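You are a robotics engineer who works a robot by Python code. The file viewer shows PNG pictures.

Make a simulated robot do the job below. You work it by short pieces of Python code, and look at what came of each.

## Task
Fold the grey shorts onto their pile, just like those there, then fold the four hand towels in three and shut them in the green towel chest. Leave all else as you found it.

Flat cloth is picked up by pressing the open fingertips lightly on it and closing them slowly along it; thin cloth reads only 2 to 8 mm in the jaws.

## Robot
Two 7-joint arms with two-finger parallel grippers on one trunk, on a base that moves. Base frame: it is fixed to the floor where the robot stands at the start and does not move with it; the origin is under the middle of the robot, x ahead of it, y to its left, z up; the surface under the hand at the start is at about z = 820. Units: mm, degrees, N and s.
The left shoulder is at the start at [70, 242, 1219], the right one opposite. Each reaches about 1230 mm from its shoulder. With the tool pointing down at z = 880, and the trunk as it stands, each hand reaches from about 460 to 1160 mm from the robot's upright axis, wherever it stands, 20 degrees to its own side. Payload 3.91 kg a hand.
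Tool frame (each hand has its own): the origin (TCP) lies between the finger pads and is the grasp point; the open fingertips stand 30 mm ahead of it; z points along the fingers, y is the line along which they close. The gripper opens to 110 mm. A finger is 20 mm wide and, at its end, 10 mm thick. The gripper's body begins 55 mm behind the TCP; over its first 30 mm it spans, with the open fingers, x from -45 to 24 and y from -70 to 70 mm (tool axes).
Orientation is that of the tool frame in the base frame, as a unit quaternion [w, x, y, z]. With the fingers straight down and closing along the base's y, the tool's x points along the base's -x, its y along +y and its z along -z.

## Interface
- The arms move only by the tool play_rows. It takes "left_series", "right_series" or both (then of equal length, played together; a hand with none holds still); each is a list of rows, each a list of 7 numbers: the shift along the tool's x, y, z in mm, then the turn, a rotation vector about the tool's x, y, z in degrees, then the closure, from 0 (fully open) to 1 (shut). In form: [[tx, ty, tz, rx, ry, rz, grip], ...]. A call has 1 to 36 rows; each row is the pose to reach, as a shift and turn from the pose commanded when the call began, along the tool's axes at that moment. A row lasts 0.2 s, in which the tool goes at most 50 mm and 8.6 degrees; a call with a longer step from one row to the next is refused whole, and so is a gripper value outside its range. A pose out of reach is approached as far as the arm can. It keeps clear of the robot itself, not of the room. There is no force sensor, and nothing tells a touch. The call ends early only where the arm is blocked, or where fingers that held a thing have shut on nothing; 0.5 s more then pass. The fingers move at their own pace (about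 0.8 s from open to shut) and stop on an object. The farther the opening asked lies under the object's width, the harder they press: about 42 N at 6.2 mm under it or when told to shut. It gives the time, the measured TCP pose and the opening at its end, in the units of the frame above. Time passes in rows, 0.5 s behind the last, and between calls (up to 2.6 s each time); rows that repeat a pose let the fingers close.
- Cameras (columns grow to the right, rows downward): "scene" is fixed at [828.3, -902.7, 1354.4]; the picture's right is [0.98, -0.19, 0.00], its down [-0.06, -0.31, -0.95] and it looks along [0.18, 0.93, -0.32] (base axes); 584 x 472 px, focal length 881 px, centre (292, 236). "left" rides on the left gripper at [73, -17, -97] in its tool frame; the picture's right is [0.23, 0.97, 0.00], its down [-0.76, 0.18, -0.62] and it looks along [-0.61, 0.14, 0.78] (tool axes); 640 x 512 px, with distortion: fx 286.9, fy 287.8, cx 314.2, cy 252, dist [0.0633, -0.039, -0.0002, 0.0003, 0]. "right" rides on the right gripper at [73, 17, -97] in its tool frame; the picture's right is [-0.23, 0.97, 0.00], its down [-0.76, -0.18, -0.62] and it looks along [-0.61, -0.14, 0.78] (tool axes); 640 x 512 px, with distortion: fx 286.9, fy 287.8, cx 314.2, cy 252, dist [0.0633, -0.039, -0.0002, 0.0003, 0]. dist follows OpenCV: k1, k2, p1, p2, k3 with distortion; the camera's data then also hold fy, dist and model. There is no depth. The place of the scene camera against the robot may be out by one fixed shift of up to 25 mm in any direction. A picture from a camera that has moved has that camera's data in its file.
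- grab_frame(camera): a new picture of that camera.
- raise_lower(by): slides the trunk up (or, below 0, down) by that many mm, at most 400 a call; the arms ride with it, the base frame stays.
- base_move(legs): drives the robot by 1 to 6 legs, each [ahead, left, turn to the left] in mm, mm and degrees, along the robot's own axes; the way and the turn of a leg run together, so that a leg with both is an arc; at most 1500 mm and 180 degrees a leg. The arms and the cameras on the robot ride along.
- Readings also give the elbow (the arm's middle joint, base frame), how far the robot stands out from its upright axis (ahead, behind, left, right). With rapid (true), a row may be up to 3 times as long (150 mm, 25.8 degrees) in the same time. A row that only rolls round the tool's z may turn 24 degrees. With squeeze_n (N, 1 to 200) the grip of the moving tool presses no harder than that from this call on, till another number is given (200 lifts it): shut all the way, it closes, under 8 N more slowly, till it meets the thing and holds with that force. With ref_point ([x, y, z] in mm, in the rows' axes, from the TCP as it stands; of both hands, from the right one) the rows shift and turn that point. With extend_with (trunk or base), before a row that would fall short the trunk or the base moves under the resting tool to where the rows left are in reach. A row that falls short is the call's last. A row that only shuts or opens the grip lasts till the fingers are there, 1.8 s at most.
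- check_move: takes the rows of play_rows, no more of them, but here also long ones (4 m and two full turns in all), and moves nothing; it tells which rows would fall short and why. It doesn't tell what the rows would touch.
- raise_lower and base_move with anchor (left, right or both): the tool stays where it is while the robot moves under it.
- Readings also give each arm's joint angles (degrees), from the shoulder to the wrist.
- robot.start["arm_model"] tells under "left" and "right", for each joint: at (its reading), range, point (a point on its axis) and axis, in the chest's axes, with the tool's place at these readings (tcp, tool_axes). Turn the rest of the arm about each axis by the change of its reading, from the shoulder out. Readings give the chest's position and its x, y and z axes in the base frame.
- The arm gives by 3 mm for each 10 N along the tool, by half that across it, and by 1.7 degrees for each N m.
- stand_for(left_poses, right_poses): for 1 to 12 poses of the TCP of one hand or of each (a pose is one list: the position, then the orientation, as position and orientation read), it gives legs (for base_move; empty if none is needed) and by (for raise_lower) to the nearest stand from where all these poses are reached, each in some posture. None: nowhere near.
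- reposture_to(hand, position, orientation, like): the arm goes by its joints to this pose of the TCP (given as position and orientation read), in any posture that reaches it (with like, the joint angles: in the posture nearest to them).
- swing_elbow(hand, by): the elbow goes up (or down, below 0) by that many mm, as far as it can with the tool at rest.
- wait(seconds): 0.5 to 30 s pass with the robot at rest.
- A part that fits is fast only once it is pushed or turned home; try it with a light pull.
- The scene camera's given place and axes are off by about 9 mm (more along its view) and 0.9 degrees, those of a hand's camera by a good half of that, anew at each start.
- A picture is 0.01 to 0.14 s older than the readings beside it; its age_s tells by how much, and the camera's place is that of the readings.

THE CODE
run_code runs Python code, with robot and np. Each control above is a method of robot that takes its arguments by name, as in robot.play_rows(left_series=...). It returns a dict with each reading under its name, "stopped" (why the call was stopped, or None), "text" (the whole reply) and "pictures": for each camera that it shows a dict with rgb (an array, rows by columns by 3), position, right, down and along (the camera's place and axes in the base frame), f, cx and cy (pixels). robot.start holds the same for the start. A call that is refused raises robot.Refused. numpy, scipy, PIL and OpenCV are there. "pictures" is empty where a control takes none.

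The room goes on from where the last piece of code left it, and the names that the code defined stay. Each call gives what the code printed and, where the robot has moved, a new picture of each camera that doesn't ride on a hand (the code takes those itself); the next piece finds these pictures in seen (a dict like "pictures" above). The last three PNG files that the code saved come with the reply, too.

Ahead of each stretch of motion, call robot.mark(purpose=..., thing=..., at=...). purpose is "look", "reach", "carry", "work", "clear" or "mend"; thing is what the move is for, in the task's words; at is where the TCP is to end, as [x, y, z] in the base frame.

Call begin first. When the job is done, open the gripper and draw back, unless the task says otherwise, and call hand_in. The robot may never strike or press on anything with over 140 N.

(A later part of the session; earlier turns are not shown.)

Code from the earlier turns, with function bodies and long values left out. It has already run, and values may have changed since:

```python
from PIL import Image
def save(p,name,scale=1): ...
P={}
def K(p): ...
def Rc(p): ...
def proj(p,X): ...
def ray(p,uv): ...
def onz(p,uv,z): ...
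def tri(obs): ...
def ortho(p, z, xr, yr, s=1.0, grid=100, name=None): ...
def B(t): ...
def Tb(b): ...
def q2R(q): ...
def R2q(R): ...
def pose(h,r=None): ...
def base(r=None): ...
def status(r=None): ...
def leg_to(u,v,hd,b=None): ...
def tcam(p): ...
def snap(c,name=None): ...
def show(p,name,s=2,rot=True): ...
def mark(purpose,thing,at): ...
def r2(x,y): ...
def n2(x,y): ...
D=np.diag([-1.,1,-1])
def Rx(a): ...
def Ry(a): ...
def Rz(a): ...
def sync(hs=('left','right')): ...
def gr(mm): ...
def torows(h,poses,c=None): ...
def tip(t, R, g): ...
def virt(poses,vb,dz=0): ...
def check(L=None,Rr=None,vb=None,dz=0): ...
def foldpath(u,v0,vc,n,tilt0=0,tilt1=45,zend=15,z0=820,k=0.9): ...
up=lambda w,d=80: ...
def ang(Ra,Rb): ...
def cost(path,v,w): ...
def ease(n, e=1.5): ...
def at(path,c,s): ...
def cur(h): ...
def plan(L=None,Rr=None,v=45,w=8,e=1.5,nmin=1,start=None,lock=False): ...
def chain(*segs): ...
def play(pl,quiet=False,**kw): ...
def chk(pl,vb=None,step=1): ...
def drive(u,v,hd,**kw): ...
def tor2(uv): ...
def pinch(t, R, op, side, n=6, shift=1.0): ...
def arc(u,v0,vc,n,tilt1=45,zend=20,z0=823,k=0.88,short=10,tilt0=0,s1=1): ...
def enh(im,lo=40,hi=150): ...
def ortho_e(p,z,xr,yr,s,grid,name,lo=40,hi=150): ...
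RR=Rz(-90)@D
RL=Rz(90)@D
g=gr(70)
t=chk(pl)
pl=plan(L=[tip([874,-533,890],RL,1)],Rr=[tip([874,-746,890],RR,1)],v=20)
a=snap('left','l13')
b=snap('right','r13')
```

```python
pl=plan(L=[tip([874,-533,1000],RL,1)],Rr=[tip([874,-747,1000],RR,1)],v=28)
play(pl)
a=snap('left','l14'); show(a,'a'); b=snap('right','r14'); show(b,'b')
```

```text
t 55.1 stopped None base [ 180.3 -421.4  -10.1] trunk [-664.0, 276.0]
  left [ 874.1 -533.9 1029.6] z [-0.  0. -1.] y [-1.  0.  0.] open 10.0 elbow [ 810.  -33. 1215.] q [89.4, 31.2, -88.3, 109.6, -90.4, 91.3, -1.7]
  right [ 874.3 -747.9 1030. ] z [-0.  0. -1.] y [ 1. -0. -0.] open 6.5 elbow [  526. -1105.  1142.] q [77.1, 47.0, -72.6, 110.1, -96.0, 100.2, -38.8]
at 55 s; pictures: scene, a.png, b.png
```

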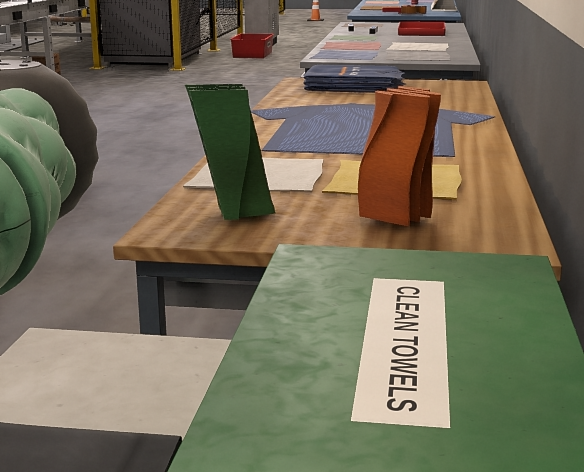

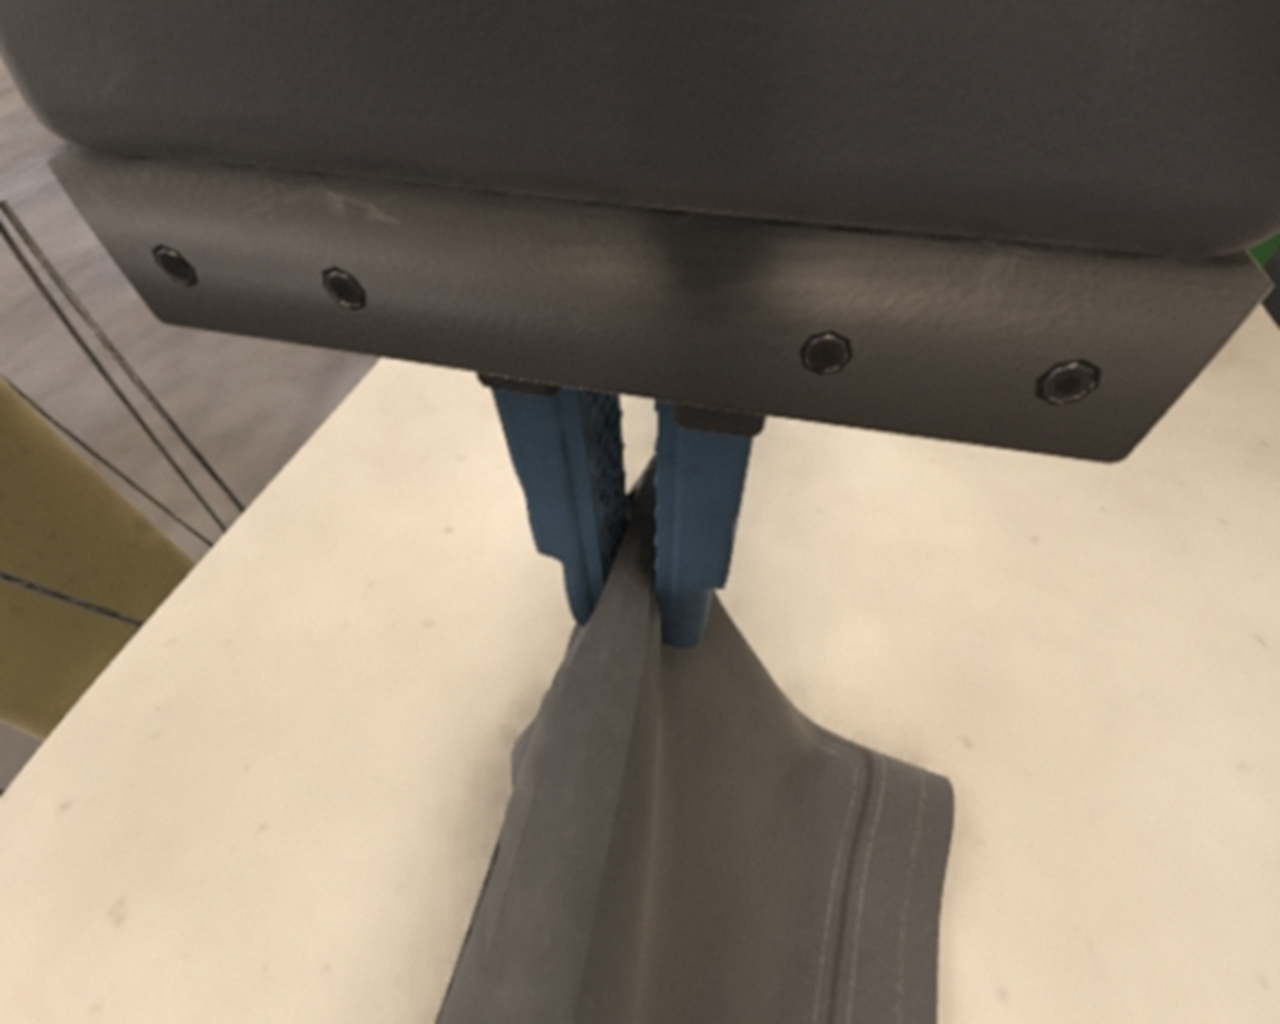

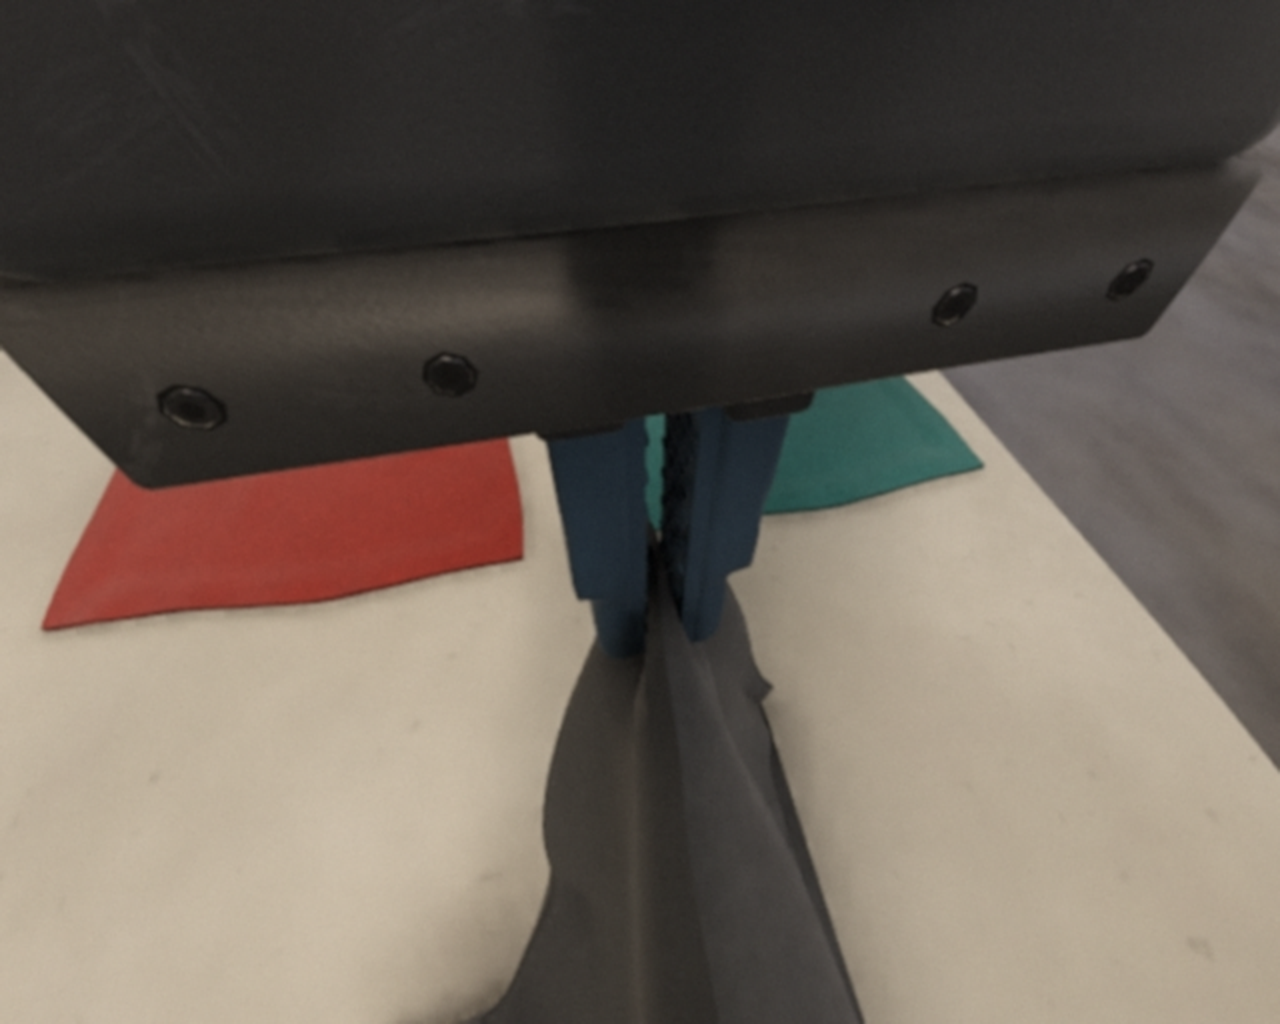

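```python
def lay(v,R,tilt=60):
    w=[(892,1098,0),(868,1070,6),(800,1006,22),(730,940,38),(670,886,52),(640,868,tilt),(620,864,tilt)]
    return [tip([u,v,z],Ry(-a)@R,1) for u,z,a in w]
print(lay(151,RL)[-1])
for vb in [(180,260,-10),(120,260,-10),(60,260,-10),(0,260,-10),(120,45,0),(60,45,0),(0,45,0)]:
    print(vb,check(lay(151,RL),lay(-62,RR),vb))
```

```text
(array([594.01923789, 151.        , 879.        ]), array([[-1.11022302e-16, -5.00000000e-01,  8.66025404e-01],
       [-1.00000000e+00,  2.22044605e-16,  0.00000000e+00],
       [-1.92296269e-16, -8.66025404e-01, -5.00000000e-01]]), 1)
(180, 260, -10) right hand would fall short: row 5, 6, 7 (row 5: joint 4 at its end (1 is at the shoulder); short by 76.0 mm and 12.0 degrees; the last pose is in reach with the trunk moved by 100.0 mm; with extend_with the robot looks for a place from which the rows are in reach)
(120, 260, -10) right hand would fall short: row 5, 6, 7 (row 5: joint 4, 5 at its end (1 is at the shoulder); short by 10.0 mm and 2.0 degrees; the last pose is in reach with the trunk moved by 50.0 mm; with extend_with the robot looks for a place from which the rows are in reach)
(60, 260, -10) right hand would fall short: row 6, 7 (row 6: joint 5 at its end (1 is at the shoulder); short by 40.0 mm and 8.0 degrees; another posture of the arm reaches the last pose; with extend_with the robot looks for a place from which the rows are in reach)
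(0, 260, -10) right hand would fall short: row 6, 7 (row 6: joint 5 at its end (1 is at the shoulder); short by 30.0 mm and 7.0 degrees; another posture of the arm reaches the last pose; with extend_with the robot looks for a place from which the rows are in reach)
(120, 45, 0) left hand would fall short: row 5, 6, 7 (row 5: joint 4, 5 at its end (1 is at the shoulder); short by 21.0 mm and 3.0 degrees; the last pose is in reach with the trunk moved by 50.0 mm; with extend_with the robot looks for a place from which the rows are in reach)
right hand would fall short: row 5, 6, 7 (row 5: joint 4, 5 at its end (1 is at the shoulder); short by 23.0 mm and 4.0 degrees; the last pose is in reach with the trunk moved by 50.0 mm; with extend_with the robot looks for a place from which the rows are in reach)
(60, 45, 0) left hand would fall short: row 6, 7 (row 6: joint 3, 5 at its end (1 is at the shoulder); short by 15.0 mm and 3.0 degrees; another posture of the arm reaches the last pose; with extend_with the robot looks for a place from which the rows are in reach)
right hand would fall short: row 6, 7 (row 6: joint 3, 5 at its end (1 is at the shoulder); short by 17.0 mm and 4.0 degrees; another posture of the arm reaches the last pose; with extend_with the robot looks for a place from which the rows are in reach)
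(0, 45, 0) left hand would fall short: row 6, 7 (row 6: joint 3, 5 at its end (1 is at the shoulder); short by 11.0 mm and 2.0 degrees; another posture of the arm reaches the last pose; with extend_with the robot looks for a place from which the rows are in reach)
right hand would fall short: row 6, 7 (row 6: joint 3, 5 at its end (1 is at the shoulder); short by 11.0 mm and 3.0 degrees; another posture of the arm reaches the last pose; with extend_with the robot looks for a place from which the rows are in reach)
at 55 s; pictures: scene
```

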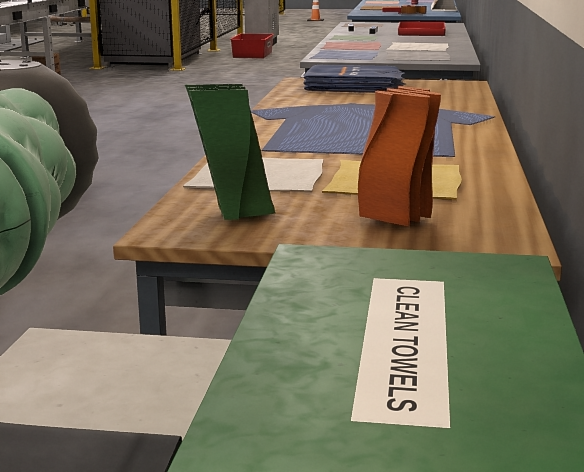

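```python
def lay(v,R,tilt=60):
    w=[(892,1098,0),(868,1070,.1),(800,1006,.35),(730,940,.62),(670,886,.86),(640,868,1),(620,864,1)]
    return [tip([u,v,z],Ry(-a*tilt)@R,1) for u,z,a in w]
def short(t): return ' | '.join(l.split('; short by')[0].replace(' would fall short','')+('; '+l.split('; short by')[1][:26] if '; short by' in l else '') for l in t.split('\n'))
for tilt in (40,50):
  for vb in [(120,45,0),(60,45,0),(0,45,0),(-80,45,0)]:
    for dz in (0,-120):
        print(tilt,vb,dz,short(check(lay(151,RL,tilt),lay(-62,RR,tilt),vb,dz)))
```

```text
40 (120, 45, 0) 0 left hand: row 6, 7 (row 6: joint 4 at its end (1 is at the shoulder);  20.0 mm and 3.0 degrees;  | right hand: row 6, 7 (row 6: joint 4 at its end (1 is at the shoulder);  23.0 mm and 3.0 degrees; 
40 (120, 45, 0) -120 left hand: row 5, 6, 7 (row 5: joint 4 at its end (1 is at the shoulder);  16.0 mm and 2.0 degrees;  | right hand: row 5, 6, 7 (row 5: joint 4 at its end (1 is at the shoulder);  18.0 mm and 2.0 degrees; 
40 (60, 45, 0) 0 every row is in reach
40 (60, 45, 0) -120 left hand: row 7 (row 7: joint 4 at its end (1 is at the shoulder);  20.0 mm and 0.0 degrees;  | right hand: row 7 (row 7: joint 4 at its end (1 is at the shoulder);  21.0 mm and 0.0 degrees; 
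40 (0, 45, 0) 0 every row is in reach
40 (0, 45, 0) -120 every row is in reach
40 (-80, 45, 0) 0 every row is in reach
40 (-80, 45, 0) -120 every row is in reach
50 (120, 45, 0) 0 left hand: row 6, 7 (row 6: joint 4 at its end (1 is at the shoulder);  39.0 mm and 7.0 degrees;  | right hand: row 5, 6, 7 (row 5: joint 4 at its end (1 is at the shoulder);  4.0 mm and 1.0 degrees; t
50 (120, 45, 0) -120 left hand: row 5, 6, 7 (row 5: joint 4 at its end (1 is at the shoulder);  39.0 mm and 5.0 degrees;  | right hand: row 5, 6, 7 (row 5: joint 4 at its end (1 is at the shoulder);  40.0 mm and 6.0 degrees; 
50 (60, 45, 0) 0 every row is in reach
50 (60, 45, 0) -120 left hand: row 6, 7 (row 6: joint 4 at its end (1 is at the shoulder);  20.0 mm and 4.0 degrees;  | right hand: row 6, 7 (row 6: joint 4 at its end (1 is at the shoulder);  22.0 mm and 4.0 degrees; 
50 (0, 45, 0) 0 every row is in reach
50 (0, 45, 0) -120 every row is in reach
50 (-80, 45, 0) 0 every row is in reach
50 (-80, 45, 0) -120 every row is in reach
at 55 s; pictures: scene
```

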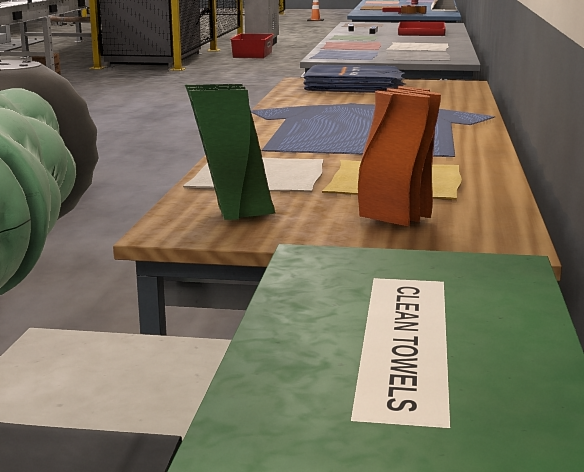

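```python
mark('carry','grey shorts',[892,151,1135])
play(plan(L=[tip([880,-533,1115],RL,1)],Rr=[tip([880,-747,1115],RR,1)],v=30))
drive(10,45,0)
a=snap('left','l15'); show(a,'a'); b=snap('right','r15'); show(b,'b')
```

```text
t 57.0 stopped None base [ 180.3 -421.4  -10.1] trunk [-664.0, 276.0]
  left [ 880.1 -533.5 1145.3] z [-0.  0. -1.] y [-1.  0.  0.] open 10.0 elbow [ 809.  -37. 1273.] q [95.7, 30.6, -83.4, 107.4, -82.9, 97.4, -2.5]
  right [ 879.8 -746.9 1144.7] z [-0.  0. -1.] y [ 1. -0. -0.] open 6.5 elbow [  537. -1103.  1231.] q [90.2, 46.5, -76.8, 107.9, -86.1, 102.5, -38.2]
t 61.0 stopped None base [16.5 50.4 -0.3] trunk [-666.0, 274.0]
  left [ 722.6   57.8 1144.9] z [-0.  0. -1.] y [-0.99 -0.17  0.  ] open 9.9 elbow [ 569.  535. 1273.] q [95.7, 30.6, -83.4, 107.4, -82.9, 97.4, -2.5]
  right [ 758.5 -152.9 1145.2] z [-0. -0. -1.] y [ 0.99  0.17 -0.  ] open 6.4 elbow [ 481. -561. 1231.] q [90.2, 46.5, -76.7, 107.8, -86.1, 102.6, -38.2]
at 63 s; pictures: scene, a.png, b.png
```

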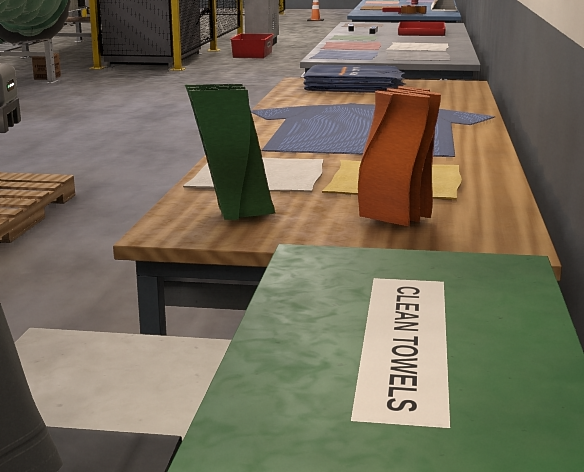

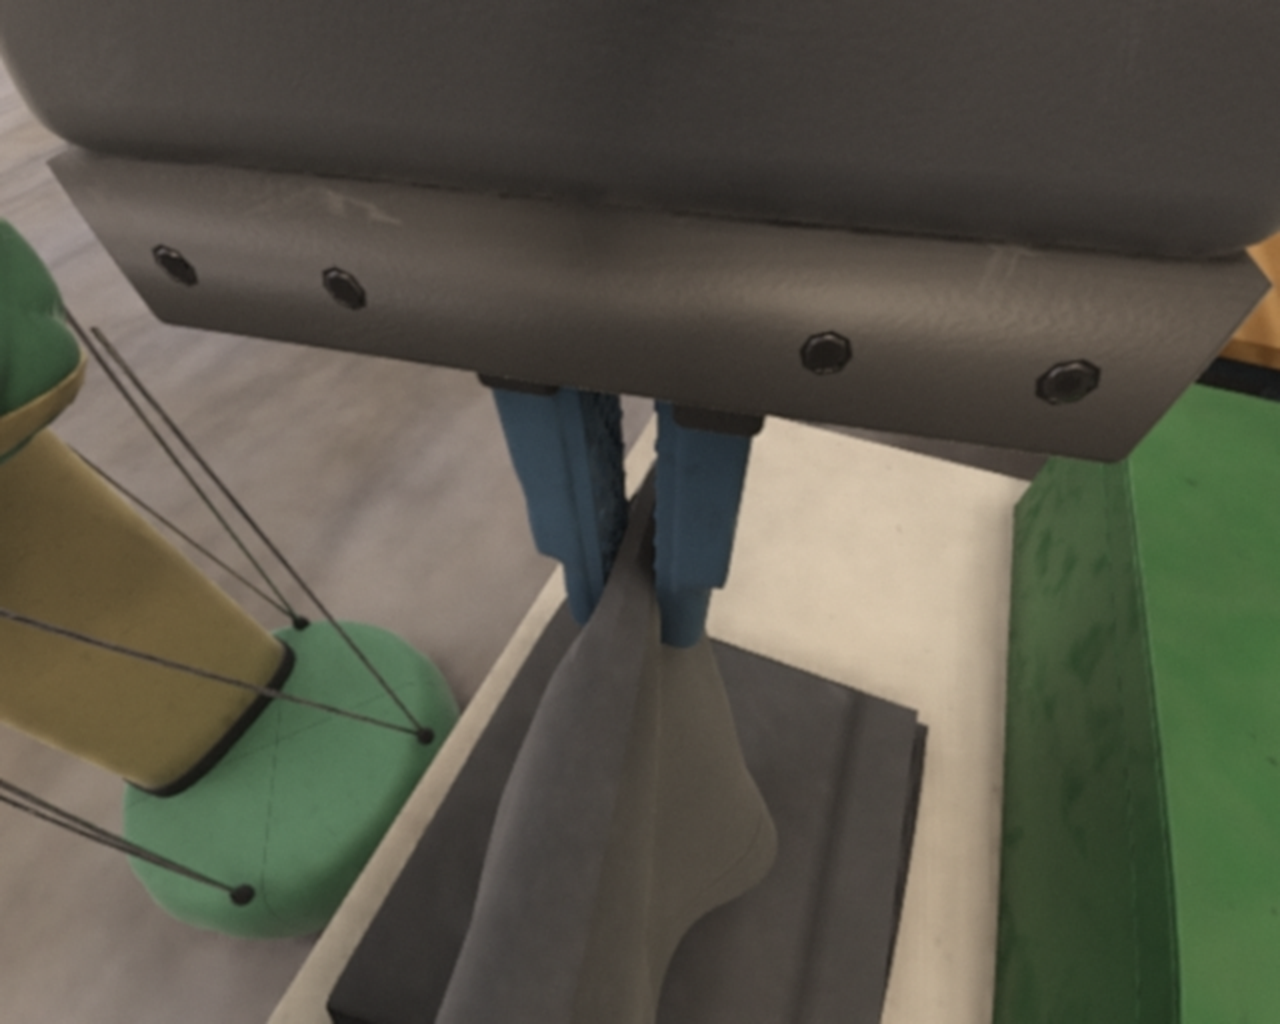

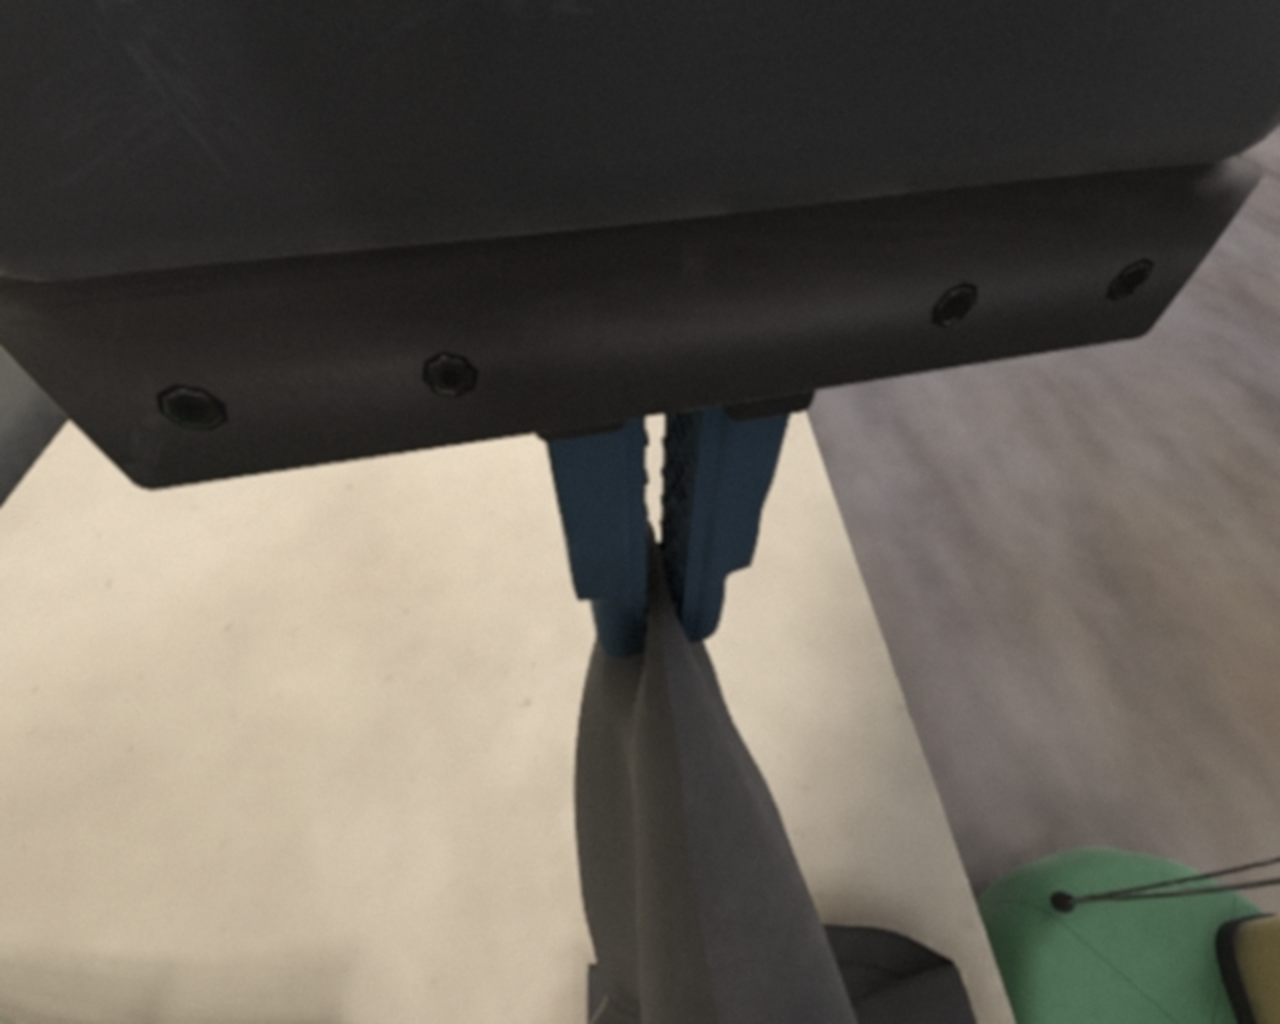

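```python
print(onz(P['l15'],[r2(917,711),r2(328,1005)],843))
def lay(v,R,dv,tilt=50):
    w=[(872,1108,0),(876,1092,0),(858,1066,.1),(796,1004,.35),(730,940,.62),(672,888,.86),(645,872,1),(622,868,1)]
    return [tip([u,v+dv*(u-622)/250,z],Ry(-a*tilt)@R,1) for u,z,a in w]
Lw,Rw=lay(150,RL,5),lay(-64,RR,5)
pl=chain(dict(L=Lw[:1],Rr=Rw[:1],v=30),dict(L=Lw[1:],Rr=Rw[1:],v=20,lock=True))
t=chk(pl);print(t,len(pl['left']))
if t.startswith('every'):
    mark('carry','grey shorts',pl['left'][-1][0])
    play(pl)
    a=snap('left','l16'); show(a,'a'); b=snap('right','r16'); show(b,'b')
```

```text
[[864.7 197.  843. ]
 [598.  -82.7 843. ]]
every row is in reach 29
t 70.0 stopped None base [16.5 50.3 -0.3] trunk [-666.0, 274.0]
  left [599.4 150.2 886.7] z [ 0.77 -0.01 -0.64] y [-0.64 -0.   -0.77] open 8.2 elbow [ 517.  619. 1176.] q [86.3, 40.8, -117.9, 138.7, -164.5, 88.3, 21.5]
  right [598.9 -63.7 887.6] z [ 0.77  0.01 -0.64] y [ 0.64 -0.    0.77] open 6.3 elbow [ 510. -527. 1194.] q [89.0, 41.3, -120.7, 139.1, -164.4, 86.3, 22.5]
at 70 s; pictures: scene, a.png, b.png
```

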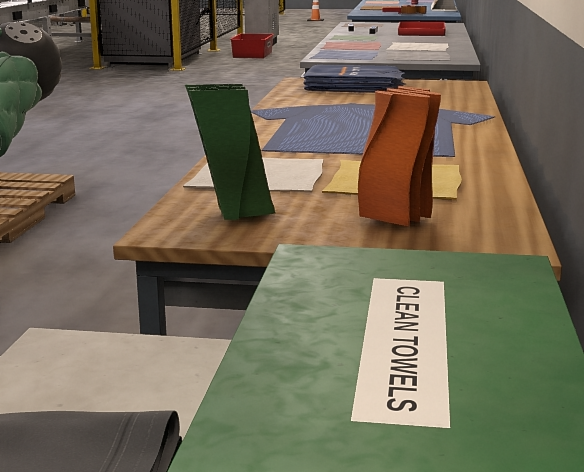

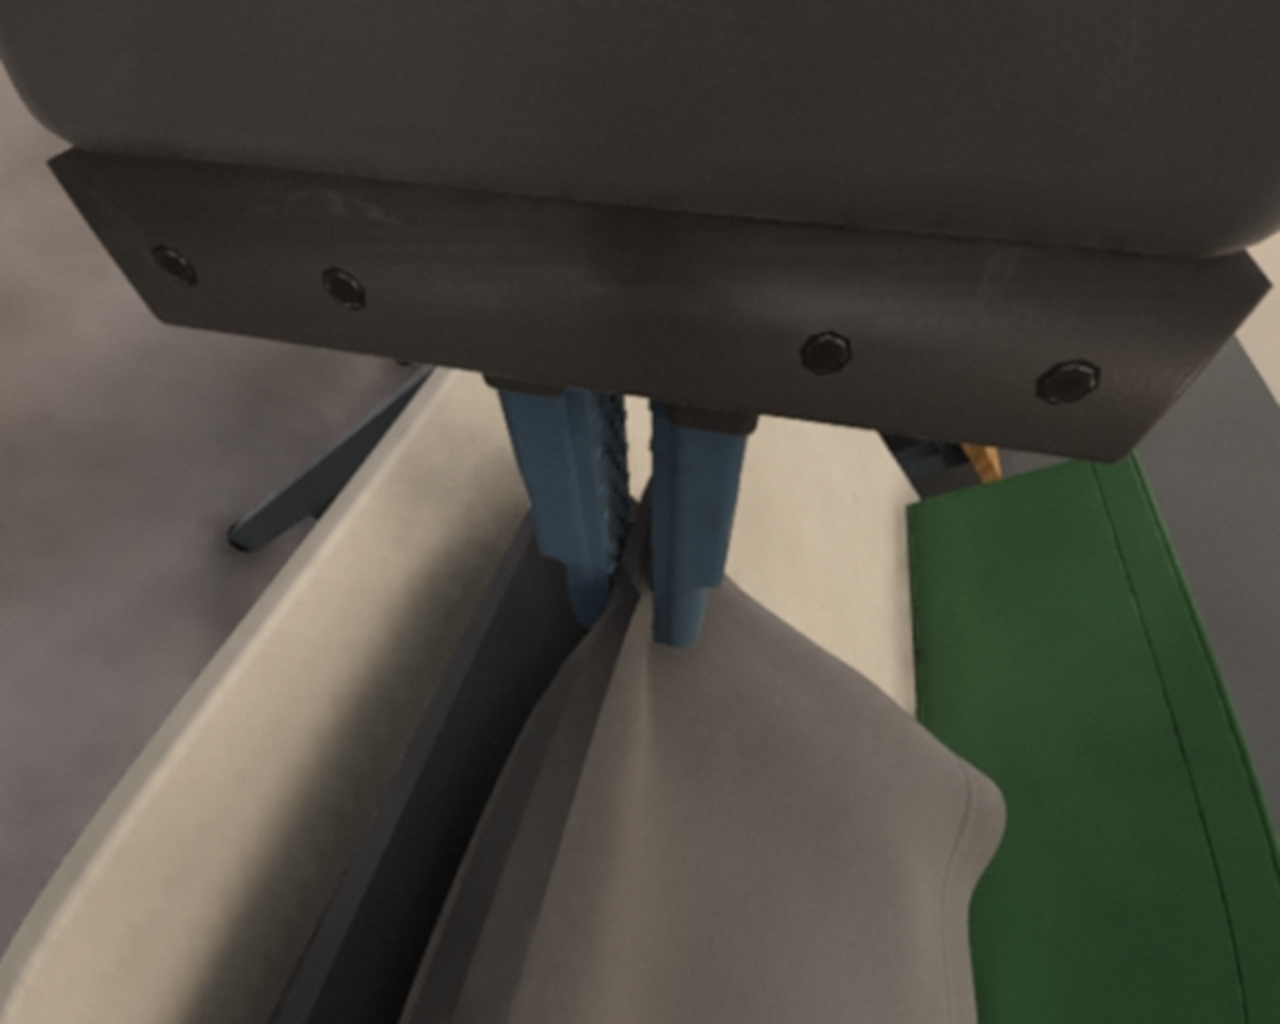

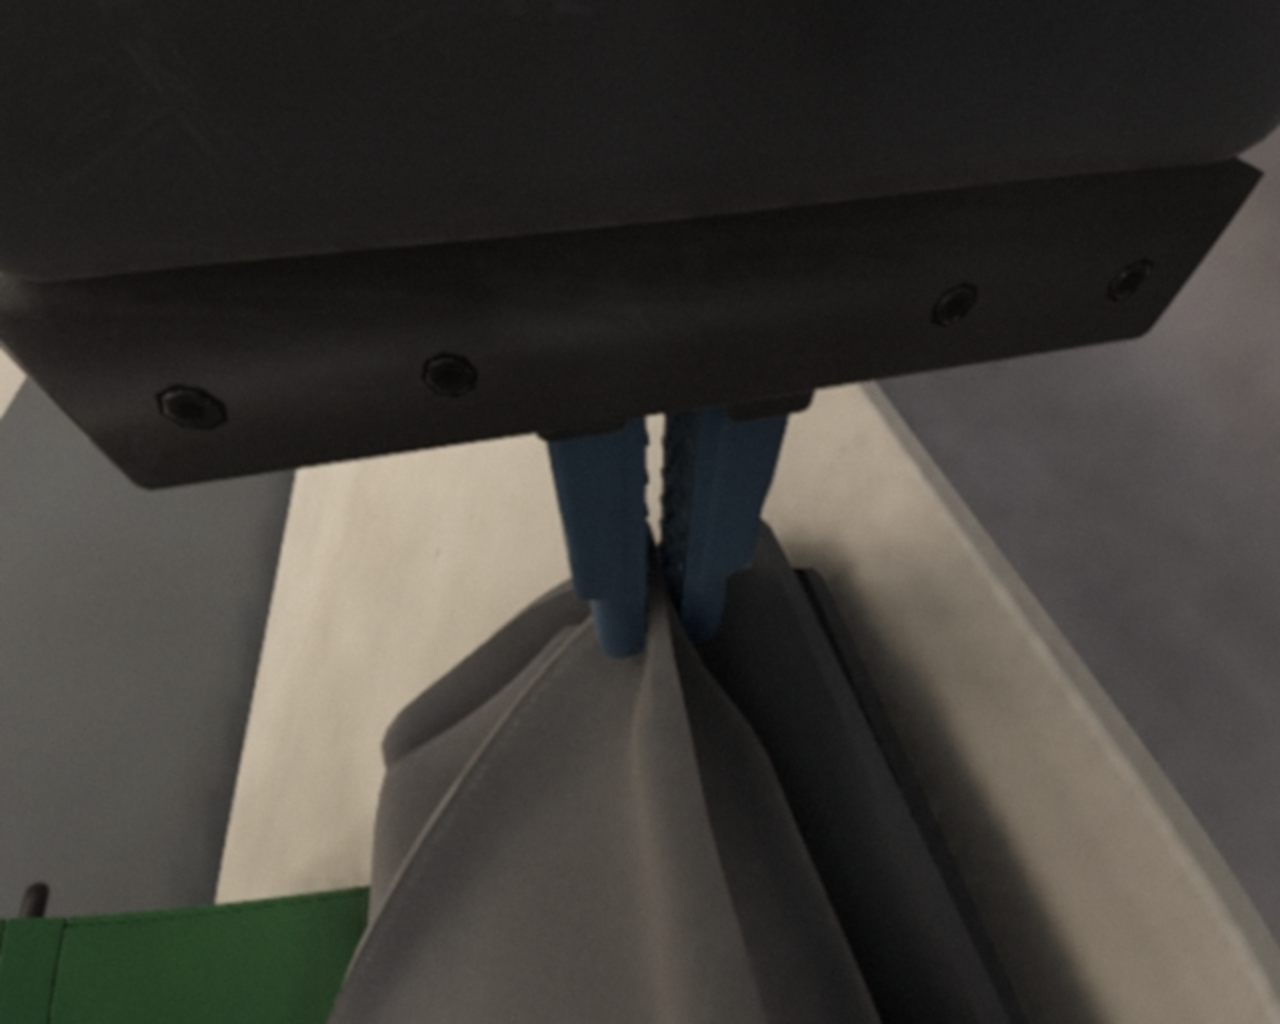

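```python
def rel(v,R):
    R50=Ry(-50)@R
    return ([tip([628,v,875],R50,gr(30))],[tip([592,v,897],Ry(-46)@R,gr(36)),tip([590,v,960],Ry(-32)@R,gr(46))])
l,r=rel(150,RL),rel(-64,RR)
pl=chain(dict(L=l[0],Rr=r[0],nmin=3,e=0),dict(L=l[1]+[tip([640,230,1100],Rz(20)@D,gr(60))],Rr=r[1]+[tip([650,-90,1100],Rz(-20)@D,gr(60))],v=35,lock=True))
t=chk(pl);print(t,len(pl['left']))
if t.startswith('every'):
    mark('clear','grey shorts',pl['left'][-1][0])
    play(pl)
    a=snap('left','l17'); show(a,'a'); b=snap('right','r17'); show(b,'b'); ortho_e(b,852,(540,940),(-180,260),2.5,50,'c',30,170);
```

```text
every row is in reach 17
t 74.1 stopped None base [16.6 50.3 -0.3] trunk [-666.0, 274.0]
  left [ 639.6  230.7 1129.8] z [ 0.   -0.01 -1.  ] y [-0.34  0.94 -0.01] open 58.2 elbow [ 432.  691. 1349.] q [111.8, 51.4, -102.6, 124.1, -76.8, 85.9, -88.9]
  right [ 649.   -89.1 1130.5] z [ 0.  0. -1.] y [0.34 0.94 0.  ] open 58.3 elbow [ 456. -554. 1377.] q [114.0, 45.5, -105.4, 121.8, -75.3, 82.8, -87.0]
at 74 s; pictures: scene, a.png, b.png, c.png
```

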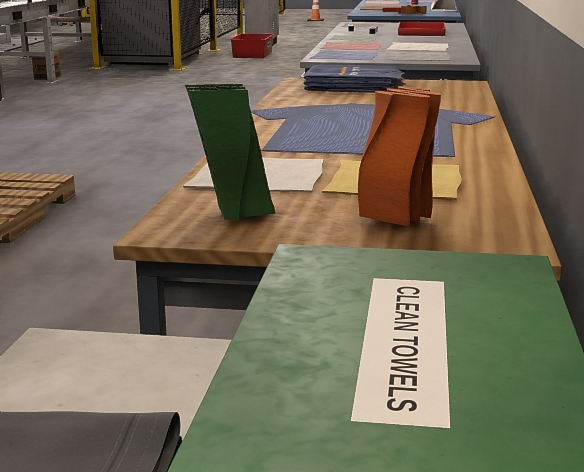

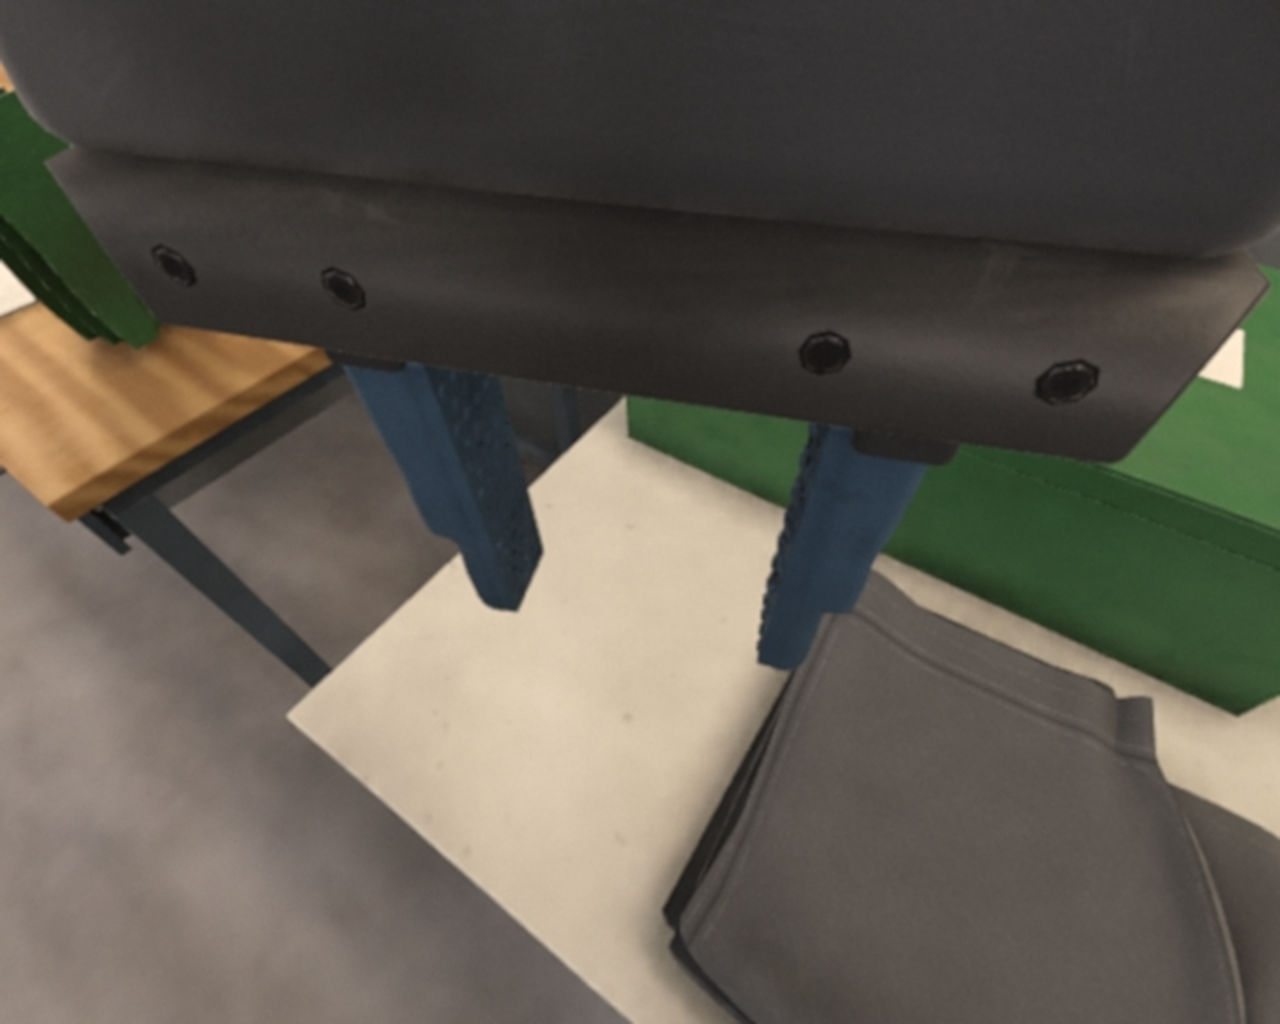

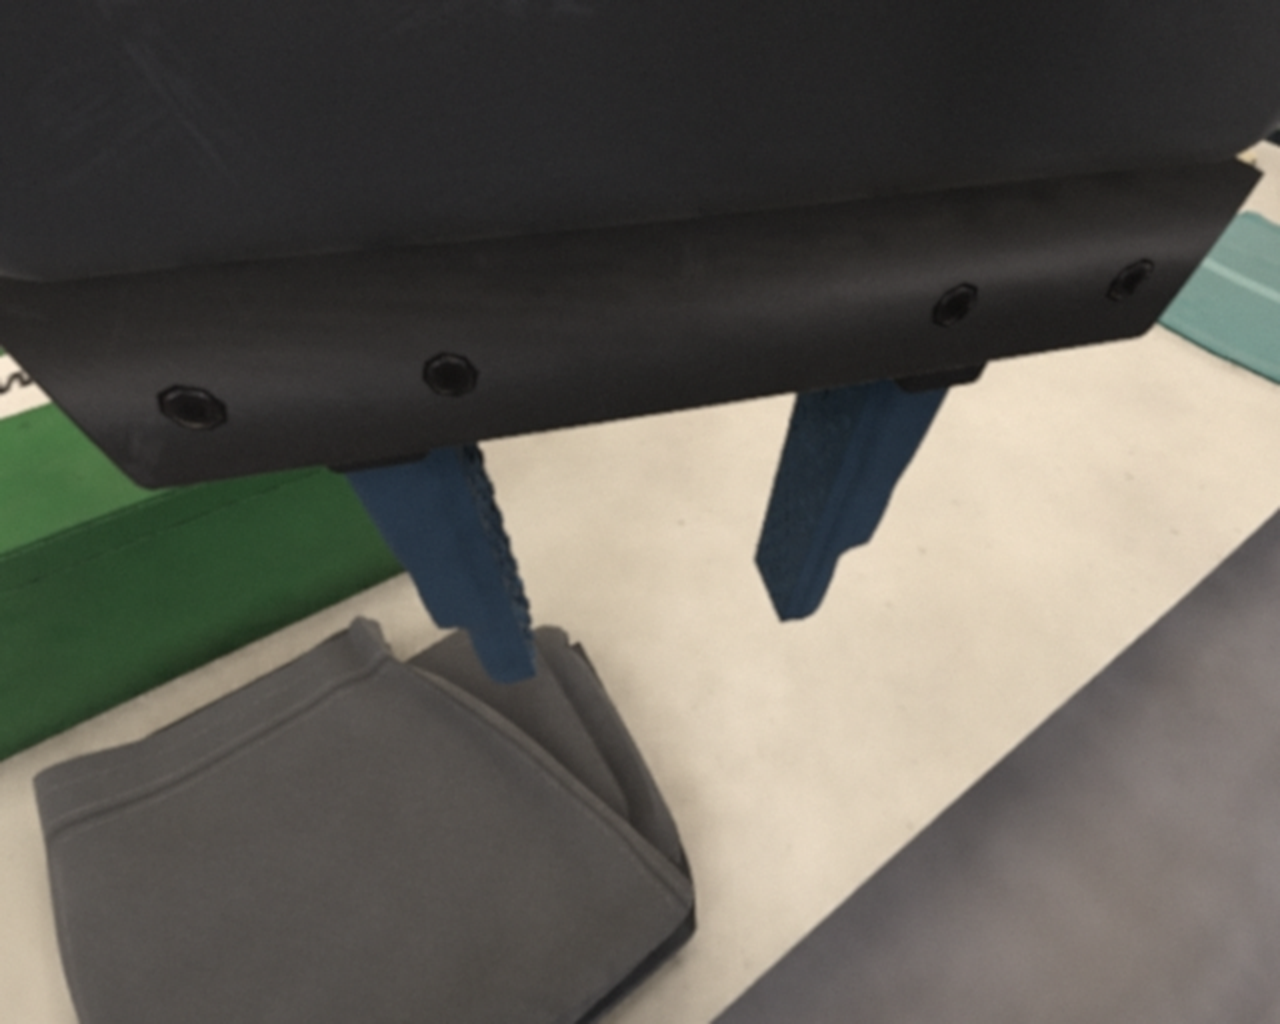

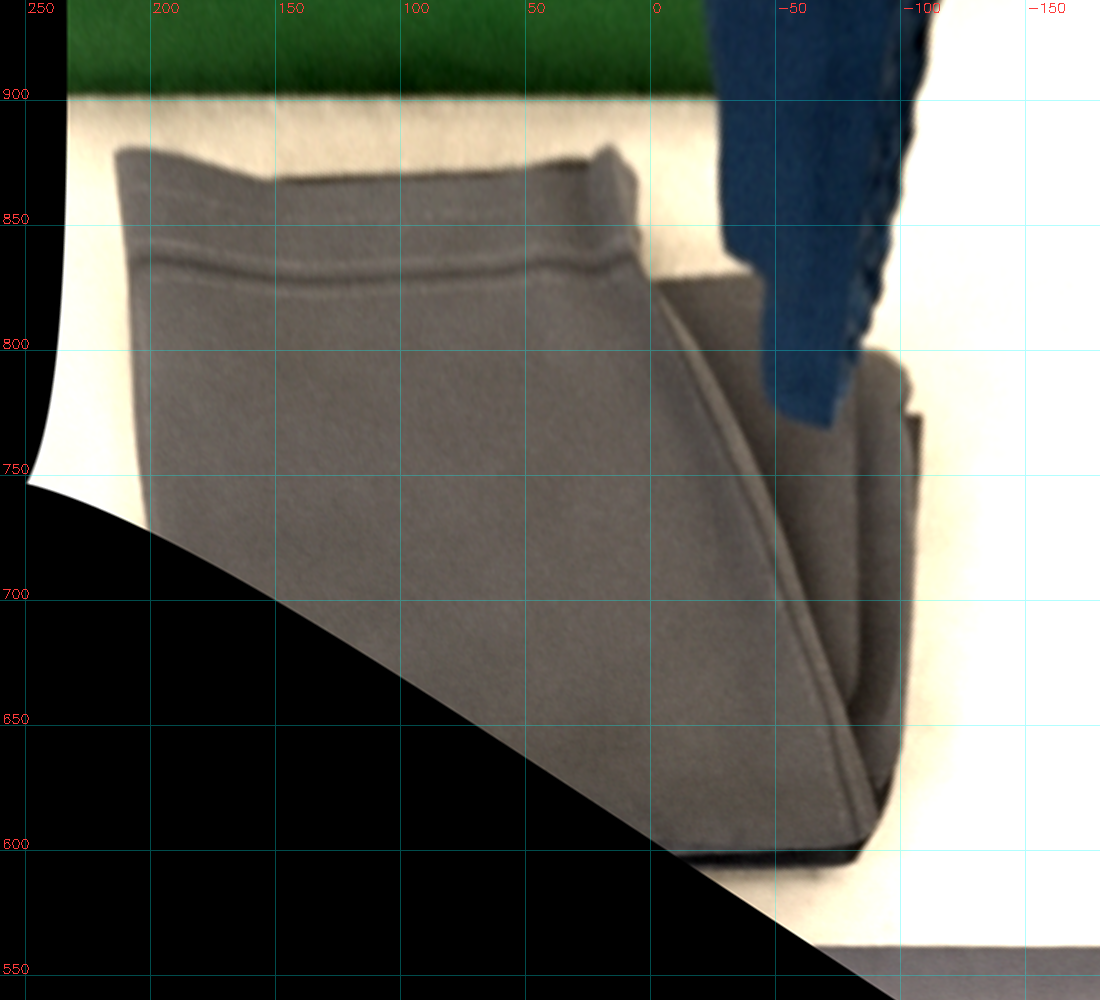

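```python
ortho_e(P['l17'],852,(540,940),(-180,260),2.5,50,'a',30,170);
print('handle near root',tri([(P['l2'],r2(226,494)),(P['l7'],r2(30,396))]))
print('handle near bend',tri([(P['l2'],r2(272,492)),(P['l7'],r2(74,398))]))
print('handle far end',tri([(P['l6'],r2(109,655)),(P['r6'],r2(66,524))]))
print('top back right',tri([(P['l6'],r2(184,552)),(P['r6'],r2(80,466))]))
print('bottom back right',tri([(P['l6'],r2(336,628)),(P['r6'],r2(229,508)),(P['l7'],r2(324,368))]))
print('top front right',tri([(P['l2'],r2(133,603)),(P['l1'],r2(557,446))]))
print('top front left',tri([(P['l1'],r2(39,357)),(P['l16'],r2(1136,452))]),tri([(P['l1'],r2(39,357)),(P['scene0'],n2(557,488))]))
def crop(p,box,s,name,lo=0,hi=255):
    a=enh(p['rgb'][::-1,::-1],lo,hi)[box[1]//2:box[3]//2,box[0]//2:box[2]//2]
    Image.fromarray(a).resize((a.shape[1]*s,a.shape[0]*s),Image.BICUBIC).save(name+'.png')
crop(P['l6'],(0,520,380,1024),4,'b',10,140); crop(P['l7'],(0,180,380,660),5,'c',10,160)
```

```text
handle near root (array([1027.9,  -75.1,  961.1]), [array([ 0. , -0.7]), array([-0.1,  0.9])])
handle near bend (array([1030.1, -111.2,  963.8]), [array([ 0. , -0.6]), array([-0.1,  0.7])])
handle far end (array([1151.6,  -89.6,  963.9]), [array([4.4, 2.1]), array([-3.9, -1.1])])
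top back right (array([1258.3,  -63. ,  975.3]), [array([4.1, 2.4]), array([-3.9, -1.4])])
bottom back right (array([1249.5,  -78.9,  823.7]), [array([ 2.5, -0.8]), array([-2.8,  0.2]), array([0.5, 1.5])])
top front right (array([925.2, -74.1, 972.5]), [array([-0.1, -0.2]), array([0.1, 0.2])])
top front left (array([919.9, 428.2, 975.4]), [array([0.1, 0. ]), array([ 0.1, -0.1])]) (array([912.5, 411.1, 995.8]), [array([4.8, 5.7]), array([-2.4,  8.7])])
at 74 s; pictures: a.png, b.png, c.png
```

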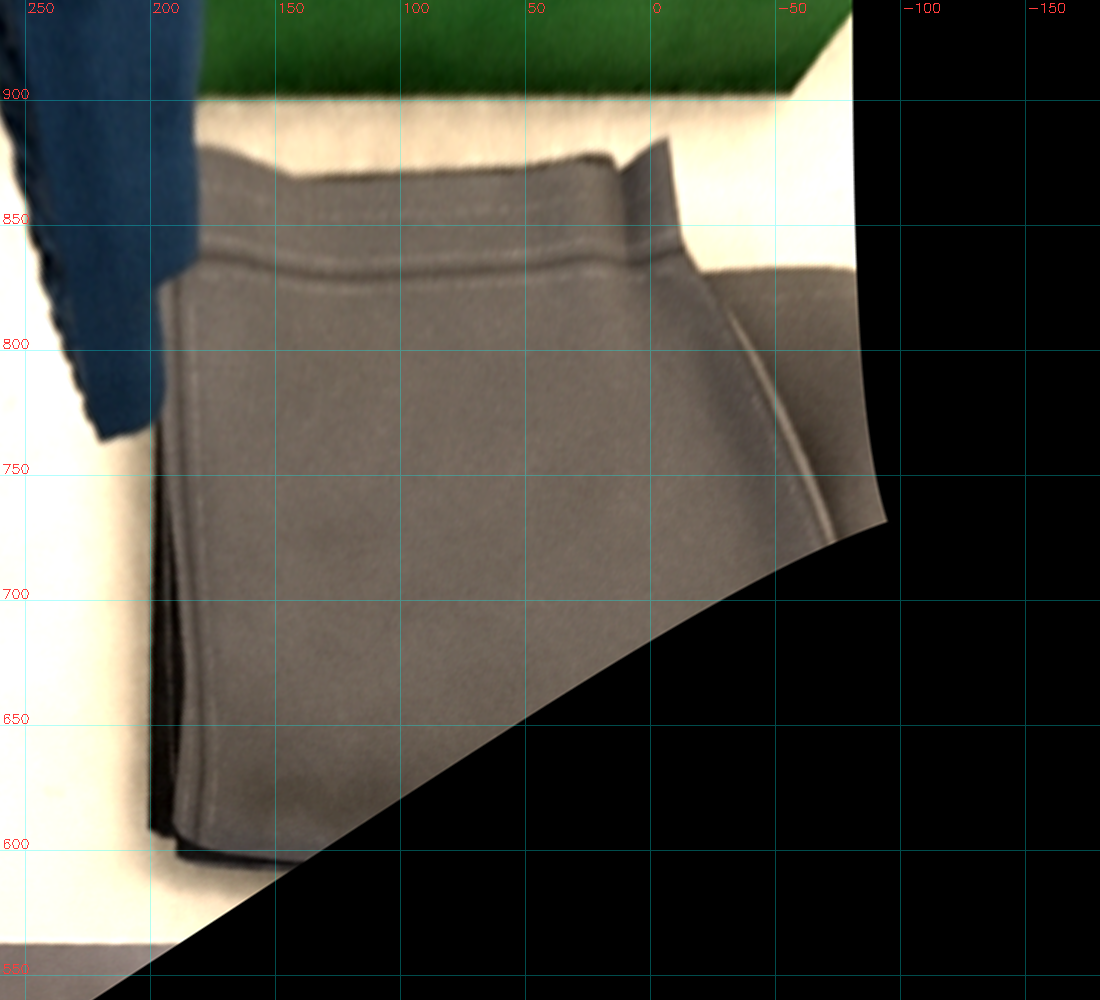

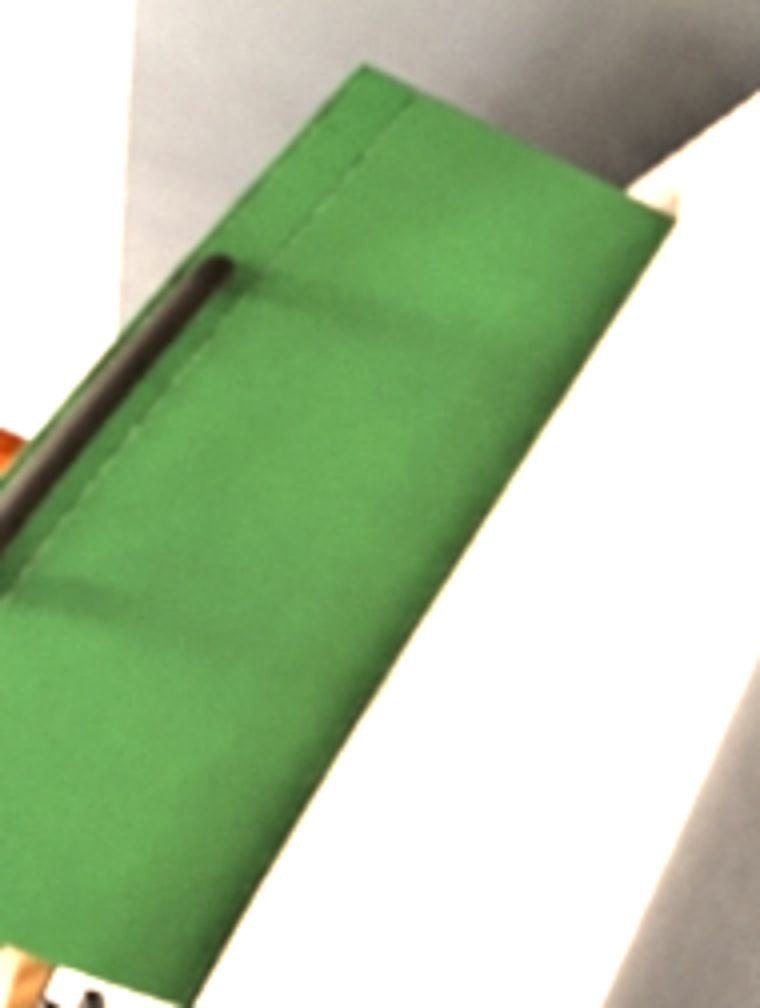

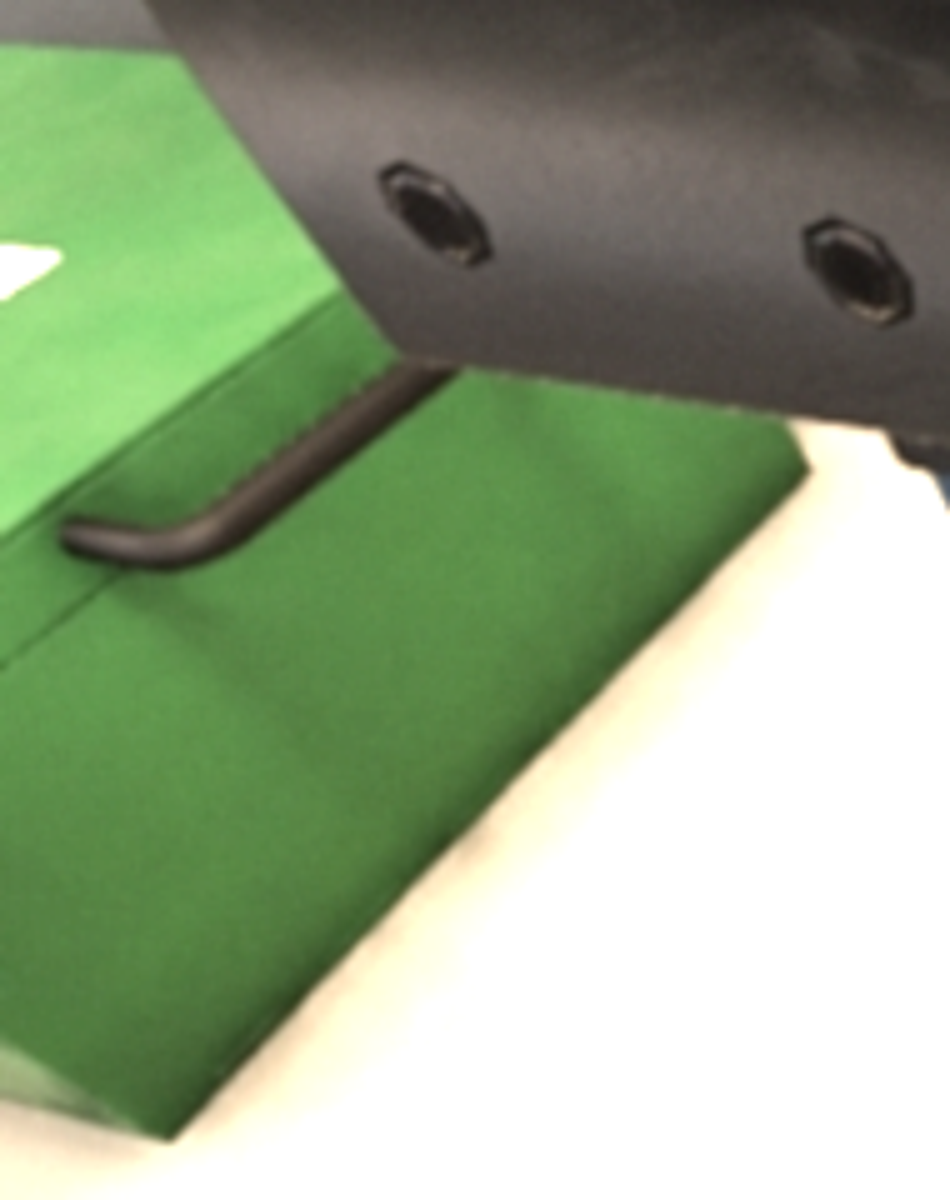

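```python
HB=np.array([-112.,962.]); HG=np.array([435.,950.])
def bar(a,hg=None):
    hg=HG if hg is None else hg
    d=HB-hg; c,s=np.cos(np.radians(-a)),np.sin(np.radians(-a))
    x=hg+np.array([c*d[0]-s*d[1],s*d[0]+c*d[1]]); return np.array([1089,x[0],x[1]])
def lidpose(a,tilt=45,g=1,dep=18,hg=None):
    R=Rx(tilt)@D; return tip(bar(a,hg)+dep*R[:,2],R,g)
print(bar(0),bar(45),bar(90),bar(110))
for vb in [(230,150,0),(230,250,0),(250,350,0),(230,150,15)]:
  for t1 in (30,45,60):
    print(vb,t1,short(check(None,[up(lidpose(0),120)]+[lidpose(a,45+(t1-45)*a/110) for a in range(0,111,10)],vb)))
```

```text
[1089. -112.  962.] [1089.           56.69787207 1345.27269068] [1089.  447. 1497.] [1089.          633.36132985 1459.90762185]
(230, 150, 0) 30 right hand: row 12, 13 (row 12: joint 2 at its end (1 is at the shoulder);  7.0 mm and 0.0 degrees; t
(230, 150, 0) 45 right hand: row 13 (row 13: joint 2 at its end (1 is at the shoulder);  33.0 mm and 0.0 degrees; 
(230, 150, 0) 60 every row is in reach
(230, 250, 0) 30 every row is in reach
(230, 250, 0) 45 every row is in reach
(230, 250, 0) 60 every row is in reach
(250, 350, 0) 30 every row is in reach
(250, 350, 0) 45 every row is in reach
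(250, 350, 0) 60 every row is in reach
(230, 150, 15) 30 every row is in reach
(230, 150, 15) 45 every row is in reach
(230, 150, 15) 60 every row is in reach
at 74 s; pictures: scene
```

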